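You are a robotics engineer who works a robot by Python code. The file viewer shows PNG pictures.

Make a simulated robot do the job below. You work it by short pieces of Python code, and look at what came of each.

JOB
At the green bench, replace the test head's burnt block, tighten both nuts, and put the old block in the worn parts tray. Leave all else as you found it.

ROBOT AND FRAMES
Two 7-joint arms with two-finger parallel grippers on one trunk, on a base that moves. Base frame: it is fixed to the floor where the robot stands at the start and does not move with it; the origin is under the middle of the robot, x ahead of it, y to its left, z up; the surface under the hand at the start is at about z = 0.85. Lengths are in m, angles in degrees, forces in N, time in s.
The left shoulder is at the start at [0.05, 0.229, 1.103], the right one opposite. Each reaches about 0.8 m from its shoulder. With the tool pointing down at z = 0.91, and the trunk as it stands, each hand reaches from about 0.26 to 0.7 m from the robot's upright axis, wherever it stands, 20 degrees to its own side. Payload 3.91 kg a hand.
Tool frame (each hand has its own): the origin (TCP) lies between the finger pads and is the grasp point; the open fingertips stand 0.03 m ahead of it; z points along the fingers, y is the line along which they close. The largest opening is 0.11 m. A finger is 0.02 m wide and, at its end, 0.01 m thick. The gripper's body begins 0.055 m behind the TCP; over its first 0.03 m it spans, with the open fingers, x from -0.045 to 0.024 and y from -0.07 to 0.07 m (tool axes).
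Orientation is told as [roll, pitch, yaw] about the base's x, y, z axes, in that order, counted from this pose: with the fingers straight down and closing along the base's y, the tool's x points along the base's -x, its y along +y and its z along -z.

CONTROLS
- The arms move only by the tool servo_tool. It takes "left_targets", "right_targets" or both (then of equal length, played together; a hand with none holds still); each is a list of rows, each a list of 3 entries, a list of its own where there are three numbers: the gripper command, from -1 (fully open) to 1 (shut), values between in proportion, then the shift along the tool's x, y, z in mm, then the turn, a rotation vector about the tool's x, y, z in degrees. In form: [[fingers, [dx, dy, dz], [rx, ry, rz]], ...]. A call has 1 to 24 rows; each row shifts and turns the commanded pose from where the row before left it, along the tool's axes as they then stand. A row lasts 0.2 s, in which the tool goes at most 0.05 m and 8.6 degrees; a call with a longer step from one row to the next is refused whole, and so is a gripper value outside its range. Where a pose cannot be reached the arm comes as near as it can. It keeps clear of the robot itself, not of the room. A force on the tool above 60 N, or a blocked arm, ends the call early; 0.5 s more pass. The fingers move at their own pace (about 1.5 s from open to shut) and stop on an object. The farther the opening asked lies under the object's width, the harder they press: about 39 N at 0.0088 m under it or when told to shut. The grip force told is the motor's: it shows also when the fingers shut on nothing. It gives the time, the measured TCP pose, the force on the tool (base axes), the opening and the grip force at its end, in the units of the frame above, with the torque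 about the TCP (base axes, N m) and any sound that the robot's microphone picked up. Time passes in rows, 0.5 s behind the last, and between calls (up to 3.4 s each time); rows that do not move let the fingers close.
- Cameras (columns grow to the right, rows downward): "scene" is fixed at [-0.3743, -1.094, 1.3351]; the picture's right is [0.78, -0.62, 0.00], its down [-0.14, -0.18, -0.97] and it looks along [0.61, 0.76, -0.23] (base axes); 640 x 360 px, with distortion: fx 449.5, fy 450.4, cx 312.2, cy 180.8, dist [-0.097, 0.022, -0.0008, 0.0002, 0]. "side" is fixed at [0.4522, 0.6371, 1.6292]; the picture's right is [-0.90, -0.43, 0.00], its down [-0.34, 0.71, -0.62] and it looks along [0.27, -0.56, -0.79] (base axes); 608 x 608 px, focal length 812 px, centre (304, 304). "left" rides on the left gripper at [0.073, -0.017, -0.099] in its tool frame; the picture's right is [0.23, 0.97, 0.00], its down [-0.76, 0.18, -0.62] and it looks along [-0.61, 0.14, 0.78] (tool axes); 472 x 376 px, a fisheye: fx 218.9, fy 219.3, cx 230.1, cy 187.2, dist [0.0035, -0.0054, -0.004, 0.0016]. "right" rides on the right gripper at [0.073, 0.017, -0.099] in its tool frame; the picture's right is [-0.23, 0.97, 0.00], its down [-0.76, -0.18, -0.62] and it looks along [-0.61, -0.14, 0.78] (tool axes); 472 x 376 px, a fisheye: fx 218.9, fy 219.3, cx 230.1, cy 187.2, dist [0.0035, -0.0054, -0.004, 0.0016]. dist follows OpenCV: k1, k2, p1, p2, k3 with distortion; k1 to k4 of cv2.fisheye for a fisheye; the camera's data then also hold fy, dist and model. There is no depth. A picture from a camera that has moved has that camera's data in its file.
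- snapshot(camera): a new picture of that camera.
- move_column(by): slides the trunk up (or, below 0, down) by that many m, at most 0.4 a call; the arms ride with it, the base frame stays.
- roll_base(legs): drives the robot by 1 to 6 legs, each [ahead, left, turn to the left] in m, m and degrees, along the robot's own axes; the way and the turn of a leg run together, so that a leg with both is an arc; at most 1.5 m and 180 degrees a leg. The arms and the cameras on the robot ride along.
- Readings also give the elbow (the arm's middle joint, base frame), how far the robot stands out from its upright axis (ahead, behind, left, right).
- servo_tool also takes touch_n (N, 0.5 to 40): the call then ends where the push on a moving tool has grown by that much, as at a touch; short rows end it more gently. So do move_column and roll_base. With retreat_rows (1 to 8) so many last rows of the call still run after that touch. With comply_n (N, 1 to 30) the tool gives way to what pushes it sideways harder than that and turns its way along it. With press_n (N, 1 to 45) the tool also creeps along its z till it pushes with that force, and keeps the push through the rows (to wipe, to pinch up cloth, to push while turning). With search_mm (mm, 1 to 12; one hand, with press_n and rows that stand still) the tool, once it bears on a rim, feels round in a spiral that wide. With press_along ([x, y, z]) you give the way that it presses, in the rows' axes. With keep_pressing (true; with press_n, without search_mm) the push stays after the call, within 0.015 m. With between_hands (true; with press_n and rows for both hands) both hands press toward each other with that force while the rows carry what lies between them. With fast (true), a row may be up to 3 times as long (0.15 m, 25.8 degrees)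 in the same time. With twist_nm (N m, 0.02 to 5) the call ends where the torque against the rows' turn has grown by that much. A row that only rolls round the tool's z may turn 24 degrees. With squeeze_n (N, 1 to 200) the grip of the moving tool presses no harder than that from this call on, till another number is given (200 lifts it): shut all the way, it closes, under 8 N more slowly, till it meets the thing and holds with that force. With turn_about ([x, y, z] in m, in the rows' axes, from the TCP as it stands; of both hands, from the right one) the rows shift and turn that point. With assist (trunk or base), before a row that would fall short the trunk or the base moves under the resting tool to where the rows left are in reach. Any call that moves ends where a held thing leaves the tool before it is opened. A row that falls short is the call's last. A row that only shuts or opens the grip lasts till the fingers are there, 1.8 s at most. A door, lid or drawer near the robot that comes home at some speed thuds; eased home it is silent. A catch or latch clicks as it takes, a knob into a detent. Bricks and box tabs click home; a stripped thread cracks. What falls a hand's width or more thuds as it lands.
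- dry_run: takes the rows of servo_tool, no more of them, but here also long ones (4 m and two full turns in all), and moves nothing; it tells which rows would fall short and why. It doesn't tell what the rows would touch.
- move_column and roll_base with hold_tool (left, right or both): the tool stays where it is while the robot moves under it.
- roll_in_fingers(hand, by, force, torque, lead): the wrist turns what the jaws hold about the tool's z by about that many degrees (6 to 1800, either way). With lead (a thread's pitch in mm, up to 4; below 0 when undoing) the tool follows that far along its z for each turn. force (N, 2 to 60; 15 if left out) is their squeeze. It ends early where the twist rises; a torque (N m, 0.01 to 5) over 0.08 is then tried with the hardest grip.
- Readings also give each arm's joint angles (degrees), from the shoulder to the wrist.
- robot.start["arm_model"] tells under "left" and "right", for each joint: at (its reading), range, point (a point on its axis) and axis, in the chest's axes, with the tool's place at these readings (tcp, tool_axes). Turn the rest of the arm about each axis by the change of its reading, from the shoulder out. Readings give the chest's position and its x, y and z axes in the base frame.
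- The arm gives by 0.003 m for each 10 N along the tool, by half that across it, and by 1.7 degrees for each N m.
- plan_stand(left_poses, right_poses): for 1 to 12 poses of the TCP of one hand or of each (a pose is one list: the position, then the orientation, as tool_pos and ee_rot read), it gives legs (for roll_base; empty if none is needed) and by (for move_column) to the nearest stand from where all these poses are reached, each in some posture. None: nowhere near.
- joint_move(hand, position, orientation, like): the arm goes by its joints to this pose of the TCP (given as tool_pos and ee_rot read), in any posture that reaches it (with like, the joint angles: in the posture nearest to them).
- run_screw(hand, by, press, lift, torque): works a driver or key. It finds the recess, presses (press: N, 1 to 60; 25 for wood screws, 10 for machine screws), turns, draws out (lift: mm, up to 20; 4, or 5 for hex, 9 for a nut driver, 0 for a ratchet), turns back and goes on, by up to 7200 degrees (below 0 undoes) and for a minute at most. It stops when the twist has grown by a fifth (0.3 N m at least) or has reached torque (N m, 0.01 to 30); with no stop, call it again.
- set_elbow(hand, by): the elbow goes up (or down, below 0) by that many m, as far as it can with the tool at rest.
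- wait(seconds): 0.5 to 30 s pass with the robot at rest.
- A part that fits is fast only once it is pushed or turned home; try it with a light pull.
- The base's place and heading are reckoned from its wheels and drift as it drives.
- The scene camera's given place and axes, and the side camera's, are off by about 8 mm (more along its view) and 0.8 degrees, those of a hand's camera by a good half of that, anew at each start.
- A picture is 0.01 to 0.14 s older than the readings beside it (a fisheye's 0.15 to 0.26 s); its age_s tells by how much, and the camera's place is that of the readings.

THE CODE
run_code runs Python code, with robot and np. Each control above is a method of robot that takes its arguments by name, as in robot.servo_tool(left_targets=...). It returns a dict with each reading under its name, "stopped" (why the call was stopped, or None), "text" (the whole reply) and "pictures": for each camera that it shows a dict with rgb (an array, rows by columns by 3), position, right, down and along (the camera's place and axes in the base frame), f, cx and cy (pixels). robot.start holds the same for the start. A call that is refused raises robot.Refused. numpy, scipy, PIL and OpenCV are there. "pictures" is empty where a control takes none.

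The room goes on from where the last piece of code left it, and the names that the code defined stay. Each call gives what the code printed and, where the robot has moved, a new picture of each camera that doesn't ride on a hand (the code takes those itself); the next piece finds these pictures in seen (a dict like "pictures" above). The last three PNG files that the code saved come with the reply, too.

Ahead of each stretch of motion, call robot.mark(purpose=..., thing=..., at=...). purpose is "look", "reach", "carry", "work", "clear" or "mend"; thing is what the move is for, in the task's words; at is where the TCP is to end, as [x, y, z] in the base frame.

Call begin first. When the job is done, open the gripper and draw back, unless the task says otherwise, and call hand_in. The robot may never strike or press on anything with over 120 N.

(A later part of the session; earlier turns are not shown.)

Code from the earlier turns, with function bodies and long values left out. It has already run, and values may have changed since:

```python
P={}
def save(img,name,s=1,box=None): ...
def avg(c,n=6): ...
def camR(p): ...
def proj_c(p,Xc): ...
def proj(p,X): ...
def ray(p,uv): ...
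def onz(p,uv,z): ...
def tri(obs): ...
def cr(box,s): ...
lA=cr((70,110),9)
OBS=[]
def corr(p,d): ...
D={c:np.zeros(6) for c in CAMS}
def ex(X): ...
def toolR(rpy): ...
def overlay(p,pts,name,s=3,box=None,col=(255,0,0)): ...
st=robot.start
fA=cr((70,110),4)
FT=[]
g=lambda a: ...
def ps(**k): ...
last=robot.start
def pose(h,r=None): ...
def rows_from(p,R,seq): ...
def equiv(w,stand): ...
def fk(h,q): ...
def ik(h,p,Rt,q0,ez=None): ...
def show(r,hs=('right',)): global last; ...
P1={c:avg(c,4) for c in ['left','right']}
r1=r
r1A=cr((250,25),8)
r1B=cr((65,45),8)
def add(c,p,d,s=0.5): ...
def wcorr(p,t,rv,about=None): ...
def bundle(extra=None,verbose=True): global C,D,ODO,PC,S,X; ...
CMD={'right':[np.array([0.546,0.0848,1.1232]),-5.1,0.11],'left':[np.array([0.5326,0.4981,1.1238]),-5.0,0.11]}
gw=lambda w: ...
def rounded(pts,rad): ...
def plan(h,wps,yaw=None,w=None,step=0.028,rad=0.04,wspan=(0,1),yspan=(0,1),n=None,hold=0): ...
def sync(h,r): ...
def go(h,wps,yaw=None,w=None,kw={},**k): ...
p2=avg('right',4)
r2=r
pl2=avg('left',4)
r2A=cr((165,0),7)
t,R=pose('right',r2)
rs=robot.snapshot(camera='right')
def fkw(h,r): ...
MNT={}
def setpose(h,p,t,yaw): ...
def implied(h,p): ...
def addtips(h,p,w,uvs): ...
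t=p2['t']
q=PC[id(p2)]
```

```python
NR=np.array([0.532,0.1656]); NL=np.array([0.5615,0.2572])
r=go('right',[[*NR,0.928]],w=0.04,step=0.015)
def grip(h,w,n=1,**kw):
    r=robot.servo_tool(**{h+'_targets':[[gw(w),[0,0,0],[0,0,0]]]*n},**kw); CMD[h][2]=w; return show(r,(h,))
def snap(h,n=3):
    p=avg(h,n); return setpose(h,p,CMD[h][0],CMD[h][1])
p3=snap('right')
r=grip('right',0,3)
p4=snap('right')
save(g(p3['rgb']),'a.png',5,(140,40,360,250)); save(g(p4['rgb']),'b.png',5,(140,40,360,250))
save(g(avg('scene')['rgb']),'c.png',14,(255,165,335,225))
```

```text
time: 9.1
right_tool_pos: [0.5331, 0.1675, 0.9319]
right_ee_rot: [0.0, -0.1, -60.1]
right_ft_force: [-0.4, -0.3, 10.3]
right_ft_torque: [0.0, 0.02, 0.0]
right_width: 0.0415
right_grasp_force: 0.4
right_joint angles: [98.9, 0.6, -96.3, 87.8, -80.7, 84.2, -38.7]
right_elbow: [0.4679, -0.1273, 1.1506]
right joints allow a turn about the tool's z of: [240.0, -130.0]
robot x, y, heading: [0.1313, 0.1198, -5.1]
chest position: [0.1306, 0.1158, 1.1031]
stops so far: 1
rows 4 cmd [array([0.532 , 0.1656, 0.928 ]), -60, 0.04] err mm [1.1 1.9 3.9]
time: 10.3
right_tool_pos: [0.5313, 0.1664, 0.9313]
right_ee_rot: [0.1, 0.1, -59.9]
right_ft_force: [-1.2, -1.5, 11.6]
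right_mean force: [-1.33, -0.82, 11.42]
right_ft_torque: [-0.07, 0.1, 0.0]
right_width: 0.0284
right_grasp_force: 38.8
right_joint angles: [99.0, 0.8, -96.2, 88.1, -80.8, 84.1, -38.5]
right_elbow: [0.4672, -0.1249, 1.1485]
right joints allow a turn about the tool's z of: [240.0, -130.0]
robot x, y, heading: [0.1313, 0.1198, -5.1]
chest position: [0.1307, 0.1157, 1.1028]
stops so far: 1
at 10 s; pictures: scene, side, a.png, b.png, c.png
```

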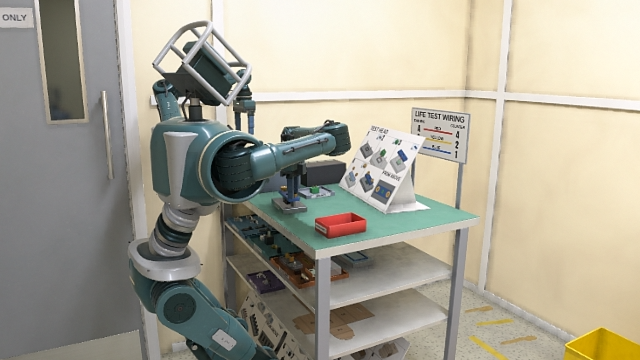

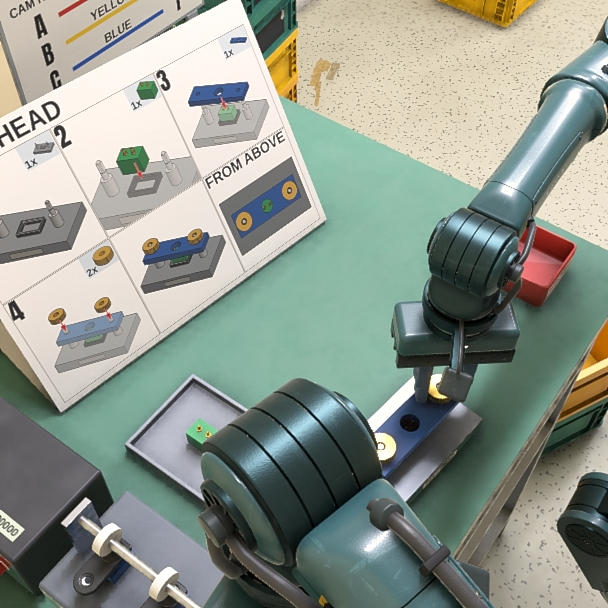

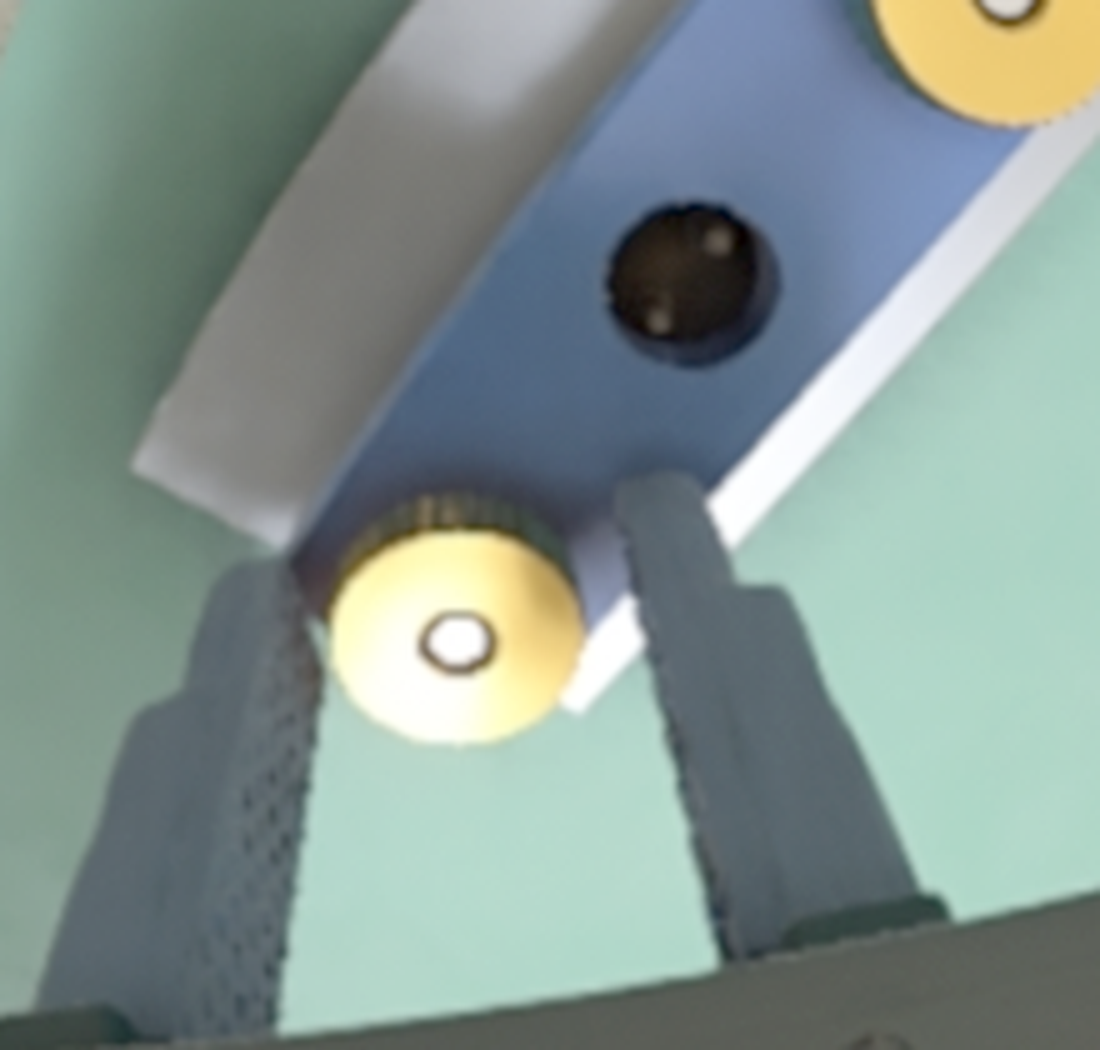

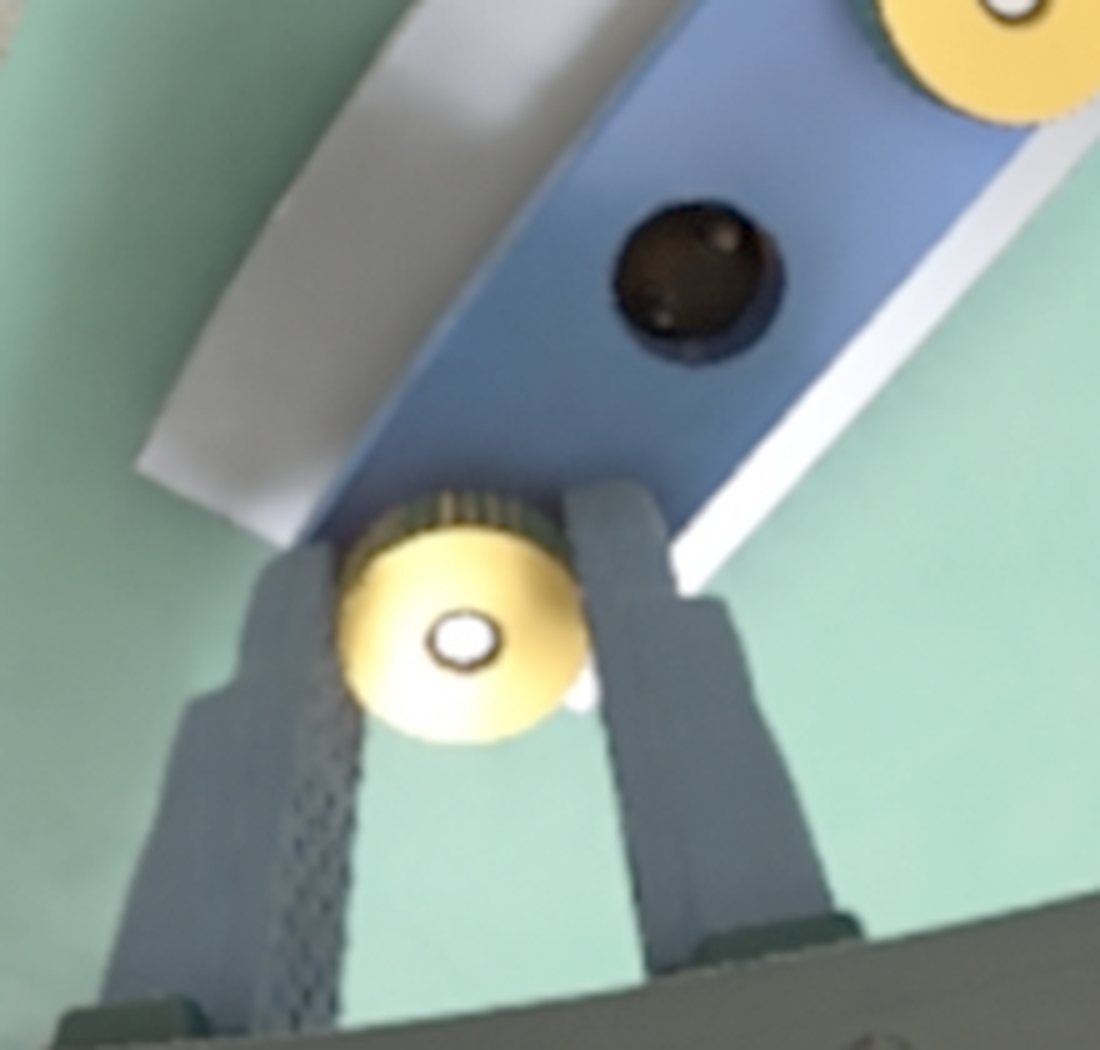

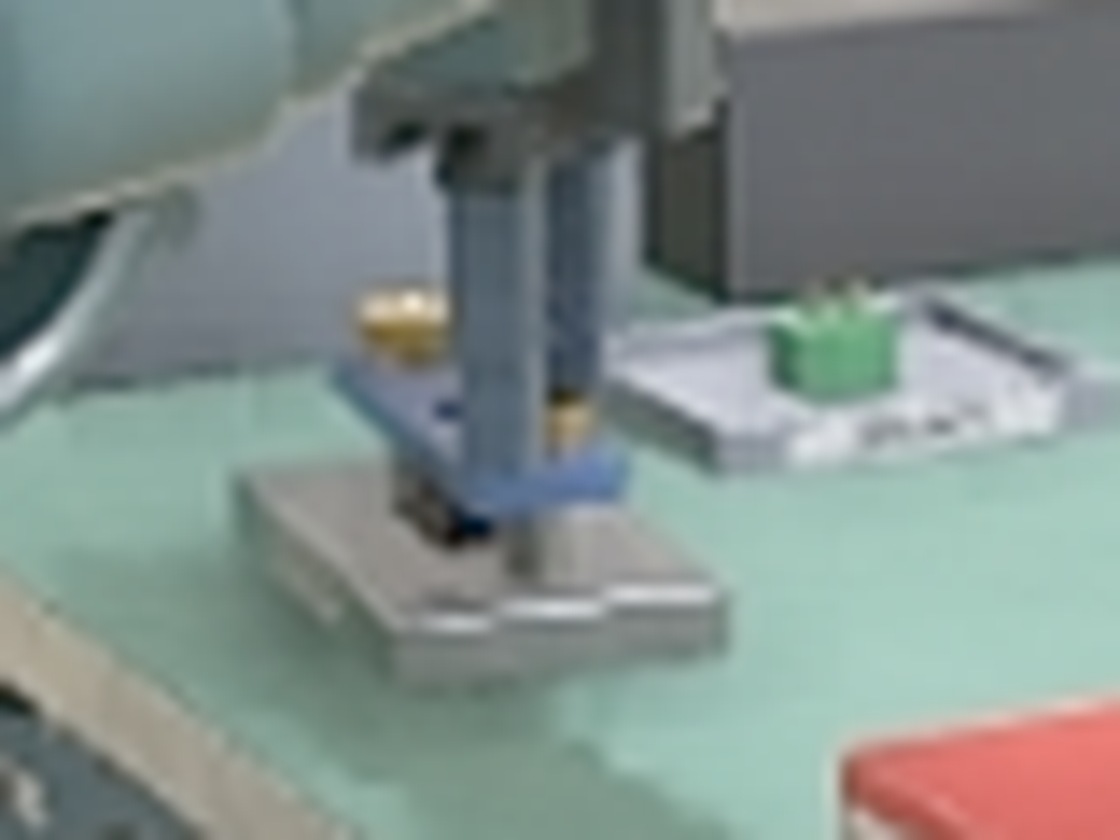

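```python
robot.mark(purpose='work',thing='first nut',at=[*NR,0.932])
r=show(robot.servo_tool(right_targets=[[1,[0,0,-3.5],[0,0,0]],[1,[0,0,-0.2],[0,0,-4]],[1,[0,0,0],[0,0,-8]],[1,[0,0,0],[0,0,-8]]],twist_nm=1.0))
CMD['right'][0][2]+=0.0037; CMD['right'][1]+=20
p5=snap('right'); pl=avg('left',3)
save(g(p5['rgb']),'a.png',5,(140,40,360,250)); save(g(pl['rgb']),'b.png',9,(0,55,130,175))
```

```text
time: 11.5
right_tool_pos: [0.5314, 0.1664, 0.9314]
right_ee_rot: [0.1, 0.0, -39.5]
right_ft_force: [-0.8, 1.6, -2.8]
right_ft_torque: [0.02, -0.01, -0.03]
right_width: 0.0284
right_grasp_force: 39.1
right_joint angles: [98.1, 1.0, -95.3, 88.3, -81.7, 85.0, -58.8]
right_elbow: [0.4697, -0.1277, 1.143]
right joints allow a turn about the tool's z of: [260.0, -110.0]
robot x, y, heading: [0.1313, 0.1198, -5.1]
chest position: [0.131, 0.1173, 1.1023]
stops so far: 1
at 11 s; pictures: scene, side, a.png, b.png
```

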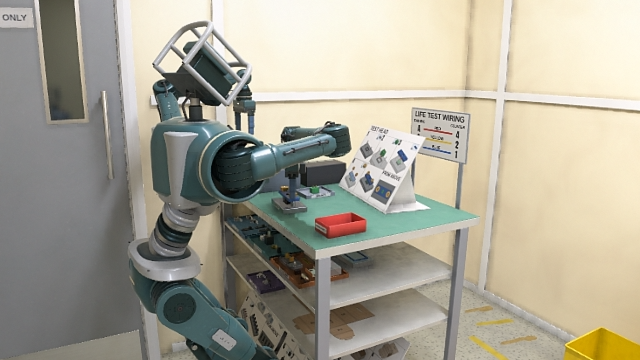

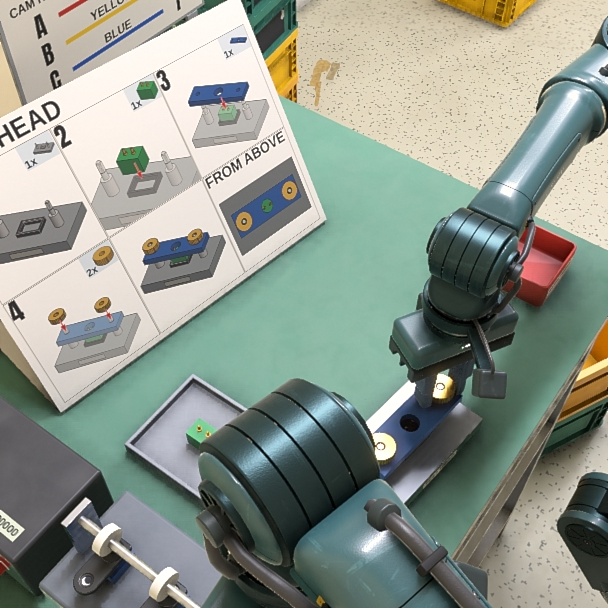

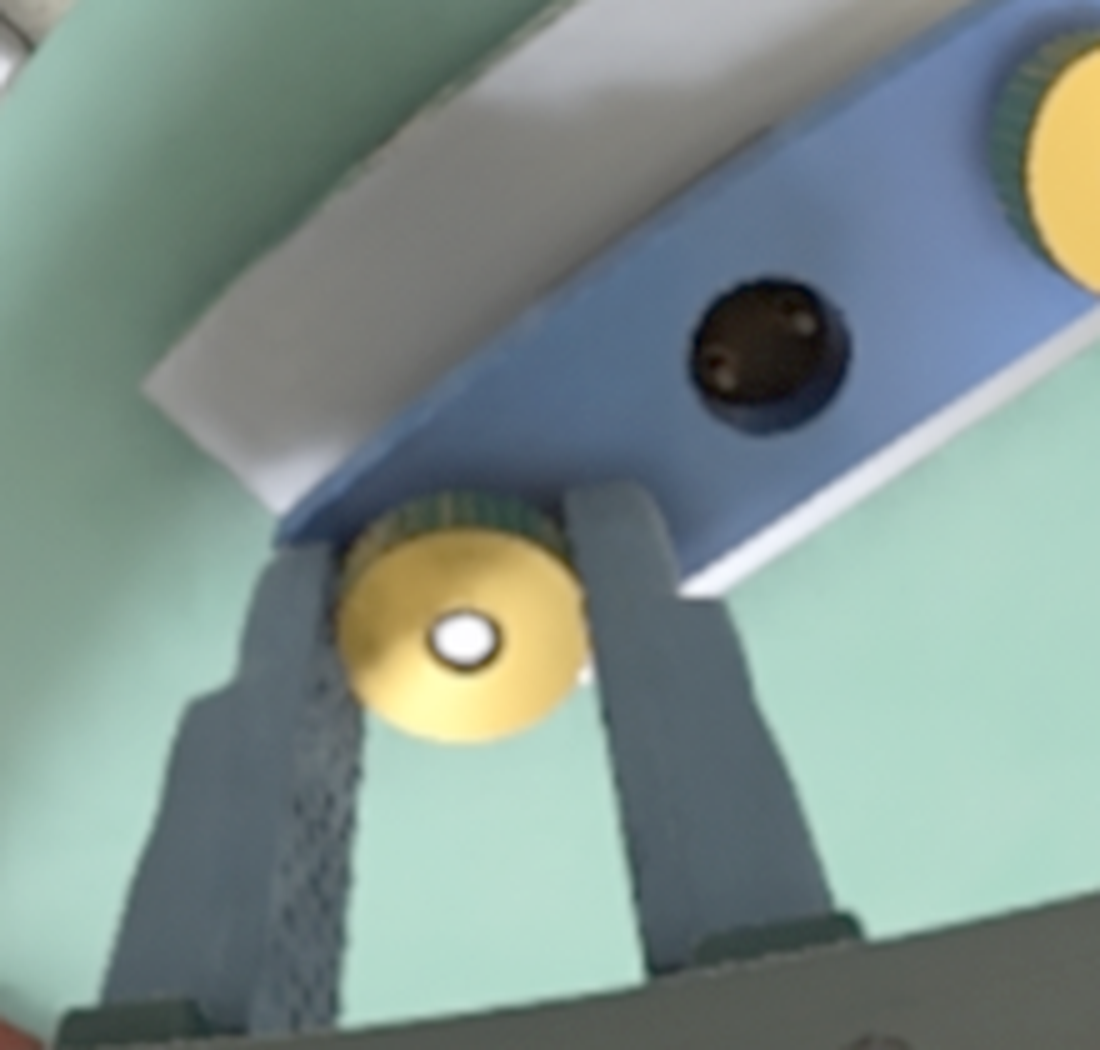

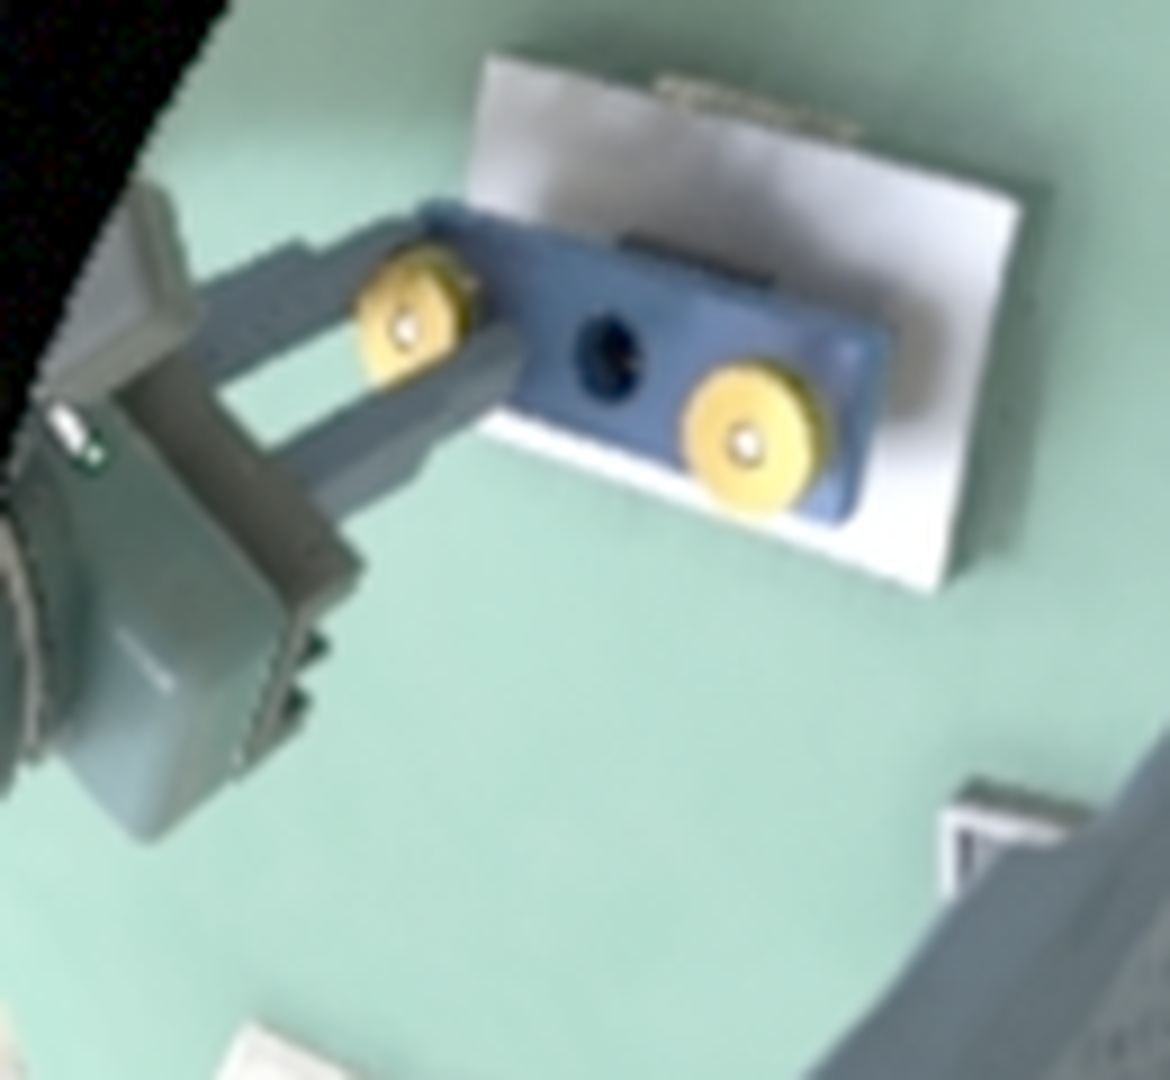

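```python
r=show(robot.roll_in_fingers(hand='right',by=-540,lead=-1.5))
p6=avg('right',3); r6=r; pl=avg('left',3)
print(fkw('right',r),implied('right',p6))
save(g(p6['rgb']),'a.png',5,(140,40,360,250)); save(g(pl['rgb']),'b.png',9,(0,55,130,175))
```

```text
time: 36.5
right_tool_pos: [0.5314, 0.1662, 0.9341]
right_ee_rot: [-0.3, 0.1, -39.6]
right_ft_force: [0.0, -0.7, -0.4]
right_mean force: [0.05, -0.01, -0.02]
right_ft_torque: [-0.01, 0.0, -0.03]
right_width: 0.0447
right_grasp_force: 0.1
right_joint angles: [93.8, 0.9, -90.3, 87.8, -85.9, 90.1, -58.5]
right_elbow: [0.4717, -0.1274, 1.1234]
robot x, y, heading: [0.1313, 0.1198, -5.1]
chest position: [0.131, 0.1171, 1.1024]
stops so far: 1
fingers rolled: -540.0
strokes: 5
[0.5316 0.1668 0.9336] [0.5318 0.1664 0.933 ]
at 37 s; pictures: scene, side, a.png, b.png
```

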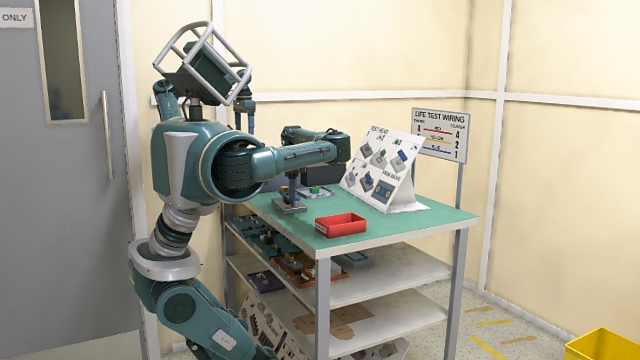

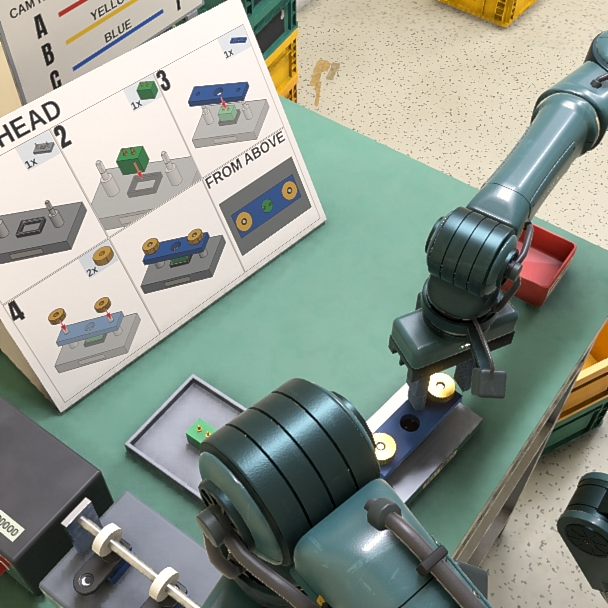

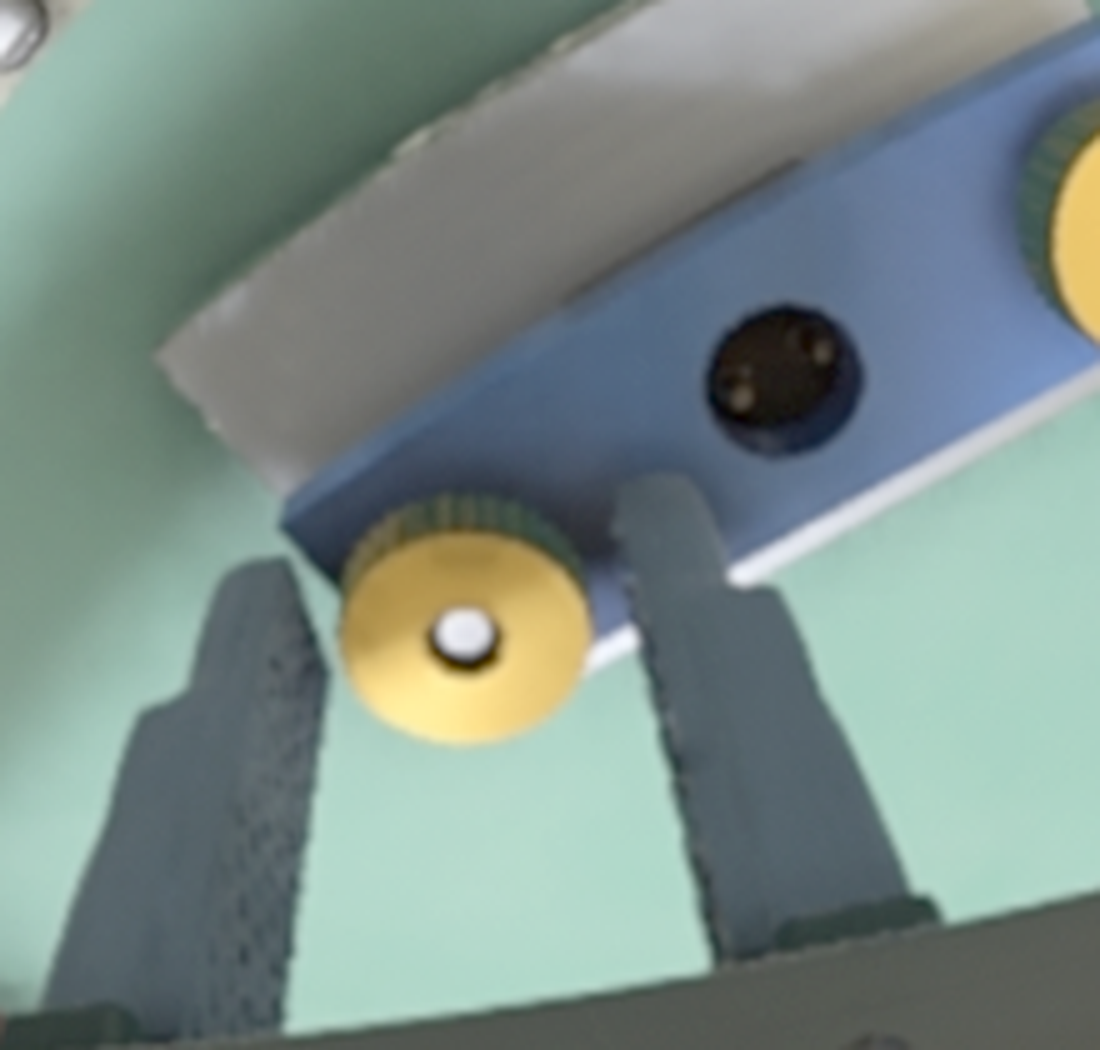

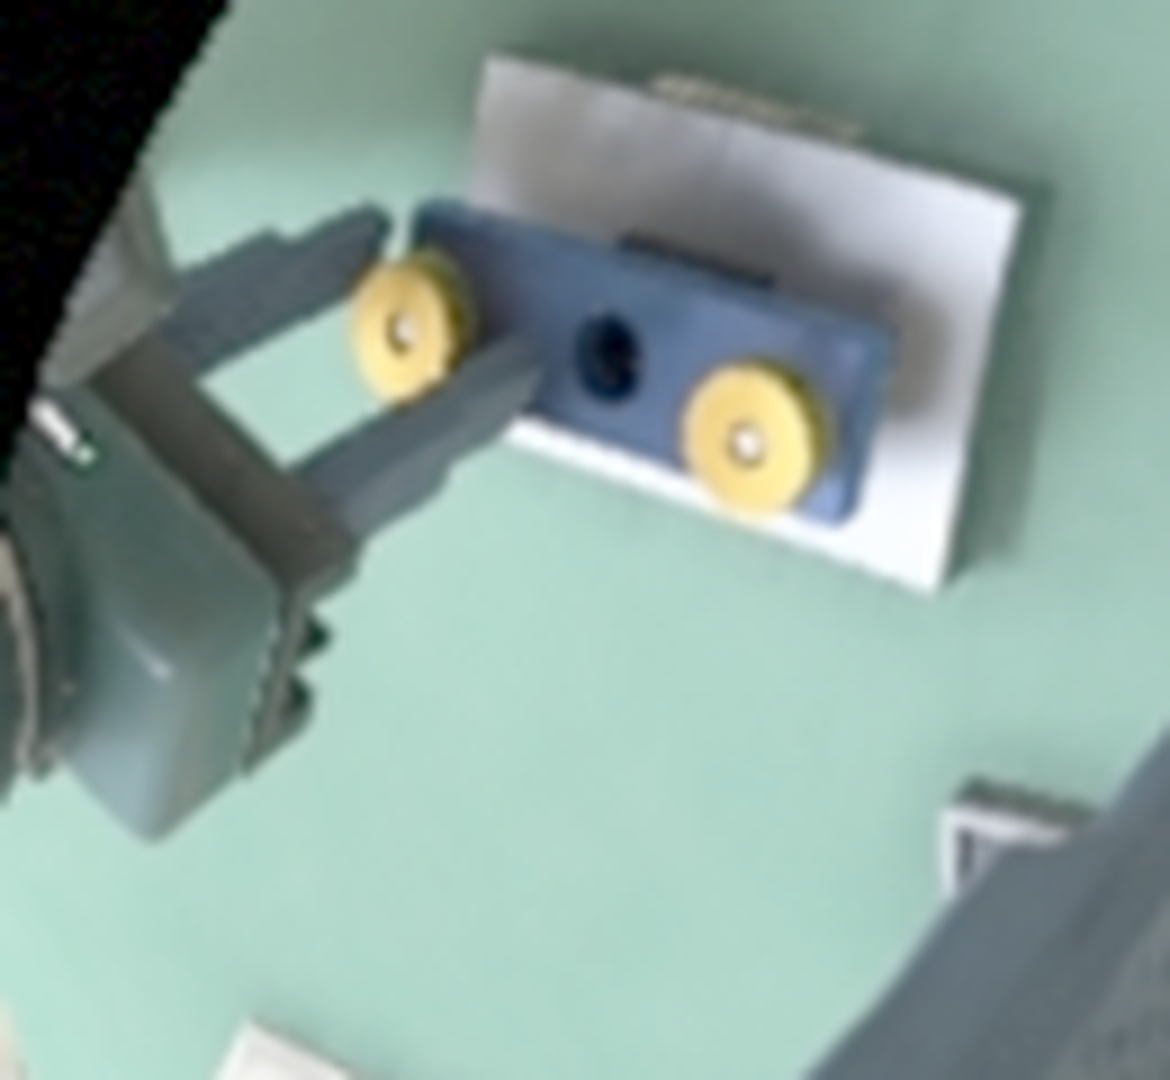

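```python
r=show(robot.roll_in_fingers(hand='right',by=-1440,lead=-1.5))
p7=avg('right',3); r7=r; pl=avg('left',3)
print(fkw('right',r),implied('right',p7))
save(g(p7['rgb']),'a.png',5,(140,40,360,250)); save(g(pl['rgb']),'b.png',9,(0,55,130,175))
```

```text
time: 76.4
right_tool_pos: [0.5315, 0.1671, 0.9419]
right_ee_rot: [-0.2, 0.8, 51.0]
right_ft_force: [-0.6, -0.9, -0.8]
right_ft_torque: [-0.03, 0.03, 0.02]
right_width: 0.0288
right_grasp_force: 13.0
right_joint angles: [92.1, 0.3, -87.0, 87.2, -87.8, 94.0, -148.9]
right_elbow: [0.4693, -0.1269, 1.1167]
robot x, y, heading: [0.1313, 0.1197, -5.1]
chest position: [0.1311, 0.117, 1.1024]
stops so far: 1
fingers rolled: -990.0
strokes: 7
stopped: it has come off its thread and is still held
[0.5315 0.1672 0.9417] [0.5317 0.1668 0.9414]
at 76 s; pictures: scene, side, a.png, b.png
```

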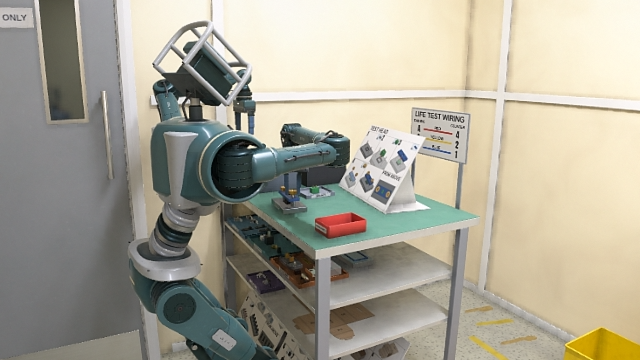

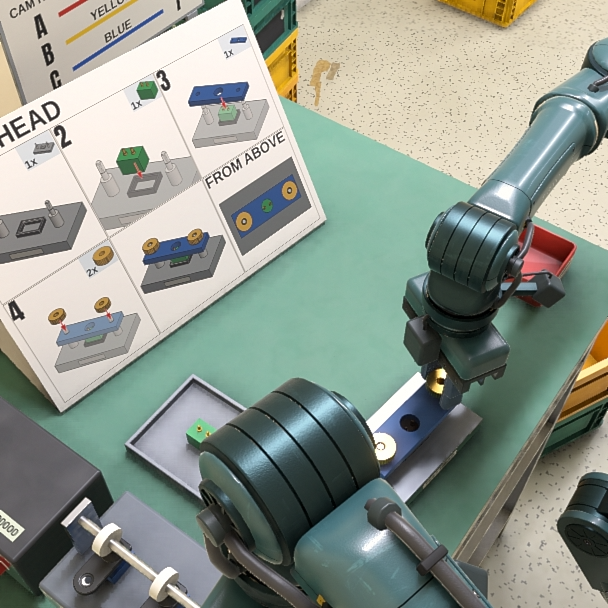

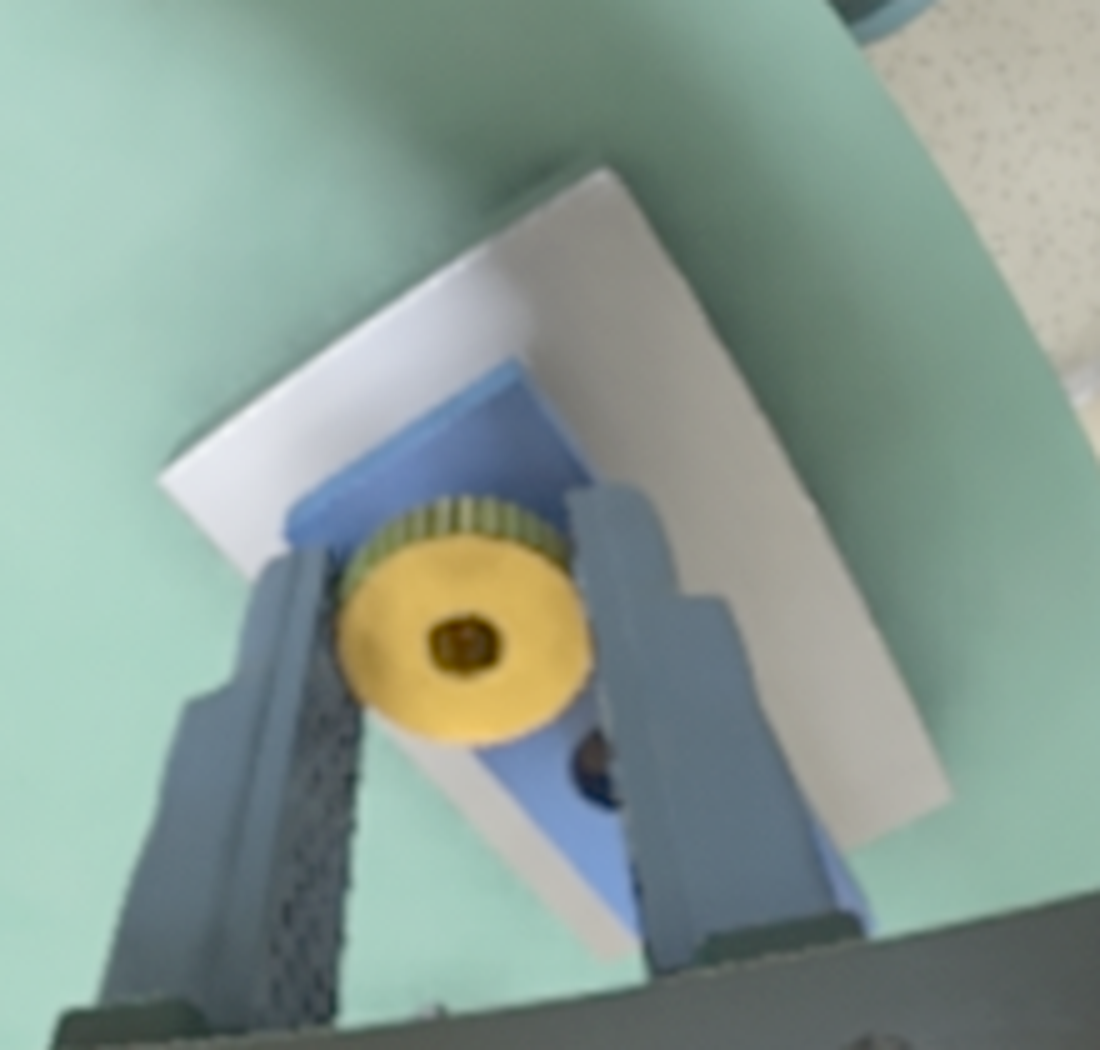

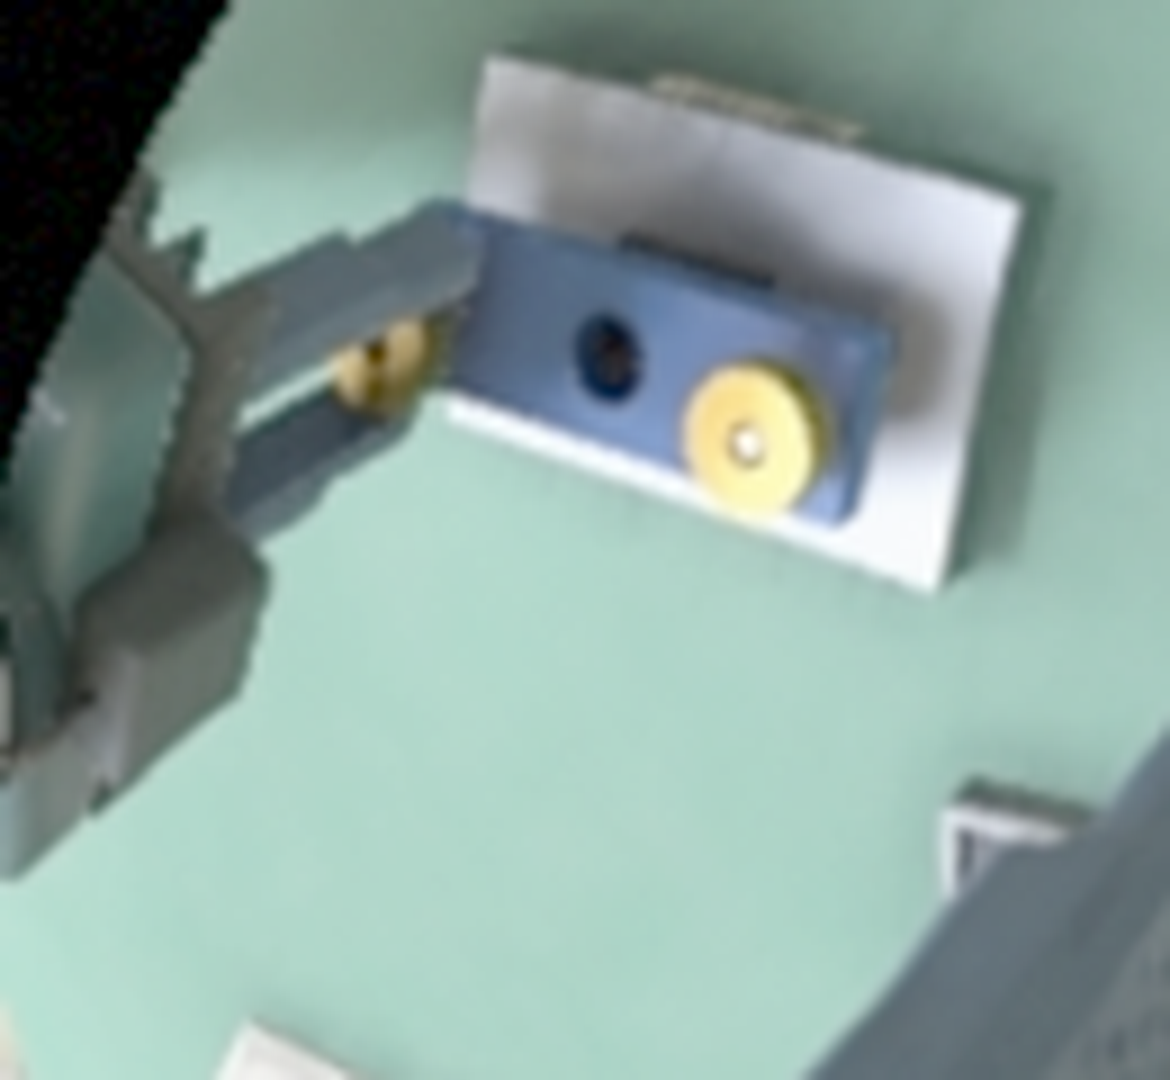

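```python
TILT={'right':np.zeros(2),'left':np.zeros(2)}
def sync(h,r,p=None,tilt=True):
    ts=[np.array(r[h+'_tool_pos']),fkw(h,r)]
    ts.append(implied(h,p or robot.snapshot(camera=h)['pictures'][h]))
    CMD[h][0]=np.mean(ts,0); y=r[h+'_ee_rot'][2]; CMD[h][1]=y
    TILT[h]=np.array(r[h+'_ee_rot'][:2]) if tilt else np.zeros(2)
def plan(h,wps,yaw=None,w=None,step=0.028,rad=0.04,wspan=(0,1),yspan=(0,1),n=None,hold=0):
    p0,y0,w0=CMD[h]; yaw=y0 if yaw is None else yaw; w=w0 if w is None else w
    c=rounded([p0]+list(wps),rad); d=np.r_[0,np.cumsum(np.linalg.norm(np.diff(c,axis=0),axis=1))]; L=d[-1]
    n=n or max(2,int(np.ceil(L/step))+1)
    while True:
        v=np.minimum(1,np.minimum(np.arange(n)+.6,n-np.arange(n)-.4)/2.2); s=np.cumsum(v)/v.sum()
        fy=np.clip((s-yspan[0])/(yspan[1]-yspan[0]),0,1)
        if np.abs(np.diff(np.r_[0,fy])*(yaw-y0)).max()<=8.4 and (np.diff(np.r_[0,s])*L).max()<0.048: break
        n+=1
    fw=np.clip((s-wspan[0])/(wspan[1]-wspan[0]),0,1)
    seq=[(gw(w0+(w-w0)*b),np.array([np.interp(t*L,d,c[:,k]) for k in range(3)]),toolR([*(TILT[h]*(1-a)),y0+(yaw-y0)*a])) for t,a,b in zip(s,fy,fw)]
    seq+=[seq[-1]]*hold
    return rows_from(p0,toolR([*TILT[h],y0]),seq),[np.array(wps[-1],float),yaw,w]
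def go(h,wps,yaw=None,w=None,kw={},**k):
    rows,end=plan(h,wps,yaw,w,**k)
    for i in range(0,len(rows),24):
        r=robot.servo_tool(**{h+'_targets':rows[i:i+24]},**kw)
        if r['stopped']: break
    show(r,(h,))
    CMD[h]=end; TILT[h]=np.zeros(2)
    print('rows',len(rows),'aim',end,'err mm',(np.array(r[h+'_tool_pos'])-end[0])*1000,(fkw(h,r)-end[0]).round(4)*1000)
    if r['stopped']: sync(h,r)
    return r
def show(r,hs=('right',)):
    global last
    last=r
    keep=[l for l in r['text'].split('\n') if not any(l.startswith(o) for o in ('left','right') if o not in hs) and not l.startswith(('chest','trunk travel','stands out','robot x','stops so')) and 'elbow' not in l]
    print(' | '.join(keep)); return r
sync('right',r7,p7); CMD['right'][2]=0
NRm=CMD['right'][0].copy(); print(NRm)
SA=np.array([0.505,0.095]); SB=np.array([0.575,0.075])
robot.mark(purpose='carry',thing='first nut',at=[*SA,0.885])
c=CMD['right'][0]
r=go('right',[[c[0],c[1],0.972],[*SA,0.965],[*SA,0.893]],yaw=-10,rad=0.02,yspan=(0.09,1))
p8=snap('right')
save(g(p8['rgb']),'a.png',2.5)
```

```text
[0.5316 0.1671 0.9417]
time: 78.9 | right_tool_pos: [0.5029, 0.0961, 0.8929] | right_ee_rot: [0.1, 0.0, -9.7] | right_ft_force: [0.3, -0.1, -0.6] | right_ft_torque: [0.01, -0.01, 0.0] | right_width: 0.0279 | right_grasp_force: 37.0 | right_joint angles: [87.7, 14.8, -91.2, 105.1, -92.7, 88.8, -84.9] | right joints allow a turn about the tool's z of: [260.0, -80.0]
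rows 10 aim [array([0.505, 0.095, 0.893]), -10, 0] err mm [-2.1  1.1 -0.1] [-1.3  1.2 -0.2]
at 79 s; pictures: scene, side, a.png
```

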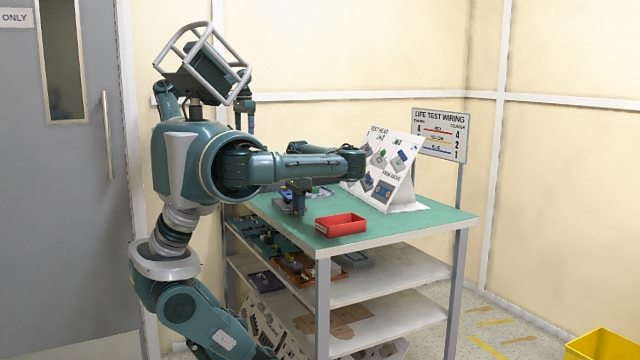

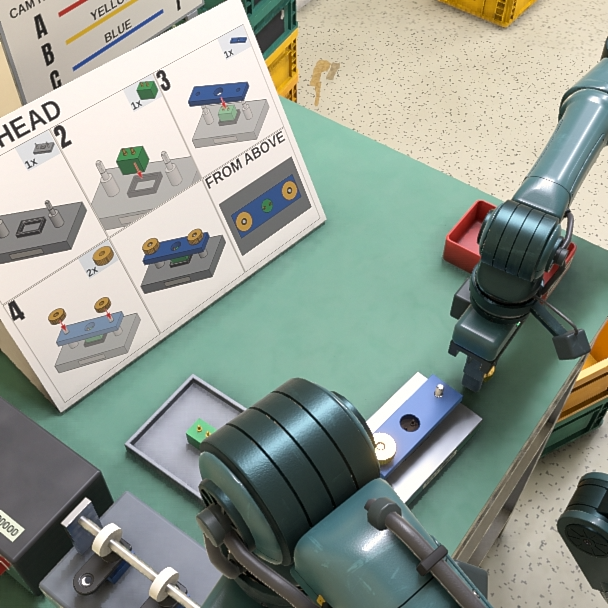

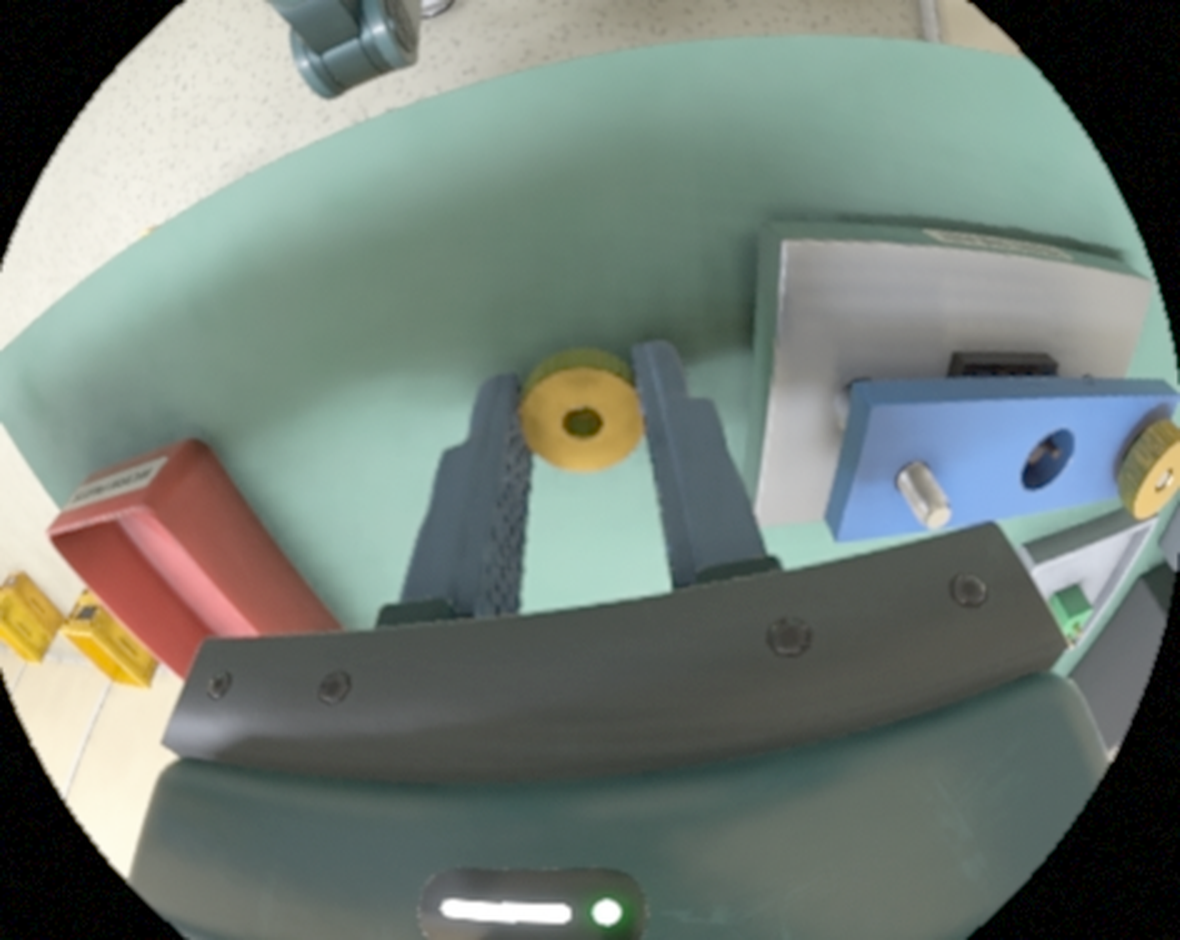

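```python
sync('right',r,tilt=False); print(CMD['right']); setpose('right',p8,*CMD['right'][:2])
c=CMD['right'][0].copy()
r=go('right',[[c[0],c[1],0.882]],step=0.003,kw=dict(touch_n=3))
print(CMD['right']); SAm=CMD['right'][0].copy()
save(np.rot90(g(p8['rgb'])[165:215,15:85],2),'b.png',10)
```

```text
[array([0.5034, 0.0959, 0.8926]), -9.7, 0]
time: 80.2 | right_tool_pos: [0.5052, 0.0948, 0.8828] | right_ee_rot: [0.1, 0.0, -9.7] | right_ft_force: [0.3, 0.7, -0.4] | right_ft_torque: [0.03, 0.01, 0.0] | right_width: 0.0279 | right_grasp_force: 37.1 | right_joint angles: [86.8, 14.9, -92.0, 104.8, -93.7, 88.0, -85.1] | right joints allow a turn about the tool's z of: [260.0, -80.0]
rows 5 aim [array([0.5034, 0.0959, 0.882 ]), -9.7, 0] err mm [ 1.7544 -1.1189  0.8   ] [ 1.2 -0.5  1.2]
[array([0.5034, 0.0959, 0.882 ]), -9.7, 0]
at 80 s; pictures: scene, side, b.png
```

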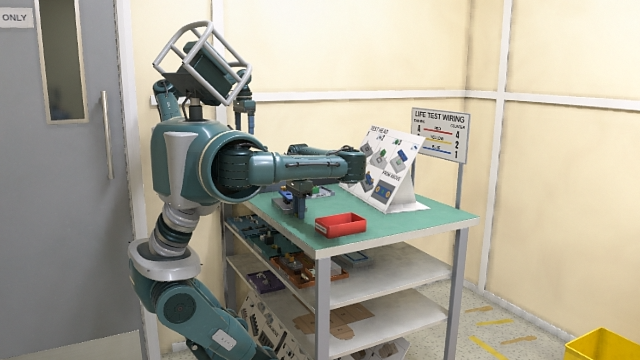

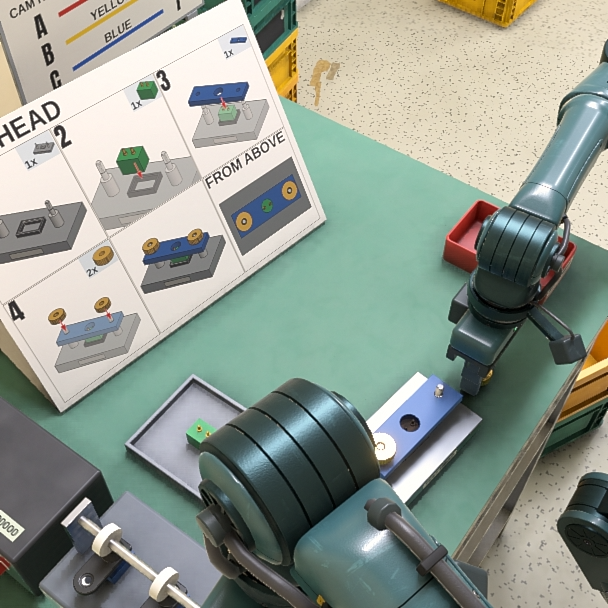

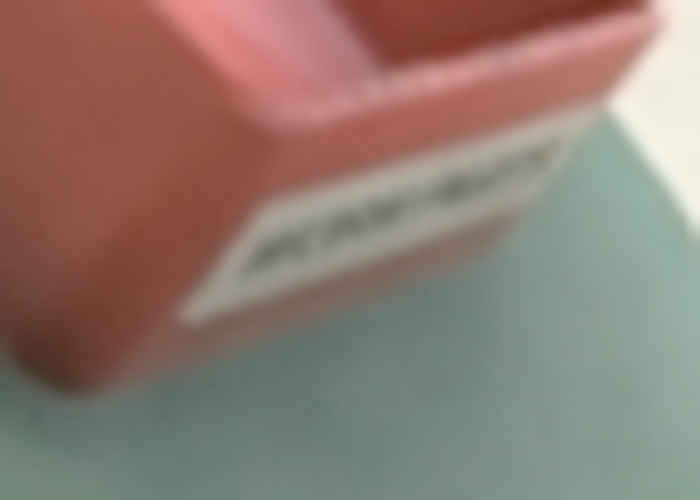

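```python
CMD['right'][0]=np.array([0.505,0.095,0.8824])
r=go('right',[[*SA,0.8775]],step=0.0015,kw=dict(touch_n=2.5))
print(CMD['right']); SAm=CMD['right'][0].copy()
```

```text
time: 81.9 | right_tool_pos: [0.505, 0.0944, 0.8798] | right_ee_rot: [0.0, 0.0, -9.7] | right_ft_force: [0.3, -0.5, -0.9] | right_ft_torque: [0.04, 0.0, 0.02] | right_width: 0.0279 | right_grasp_force: 37.9 | right_joint angles: [86.5, 14.9, -92.2, 104.7, -94.0, 87.8, -85.1] | right joints allow a turn about the tool's z of: [260.0, -80.0] | stopped in row 5 (right hand): the force on the tool changed by as much as was asked; the commanded pose now lies on the row's line, as far along as the tool got
rows 5 aim [array([0.505 , 0.095 , 0.8775]), -9.7, 0] err mm [ 0.  -0.6  2.3] [-0.3  0.3  2.9]
[array([0.5046, 0.095 , 0.8798]), -9.7, 0]
at 82 s; pictures: scene, side
```

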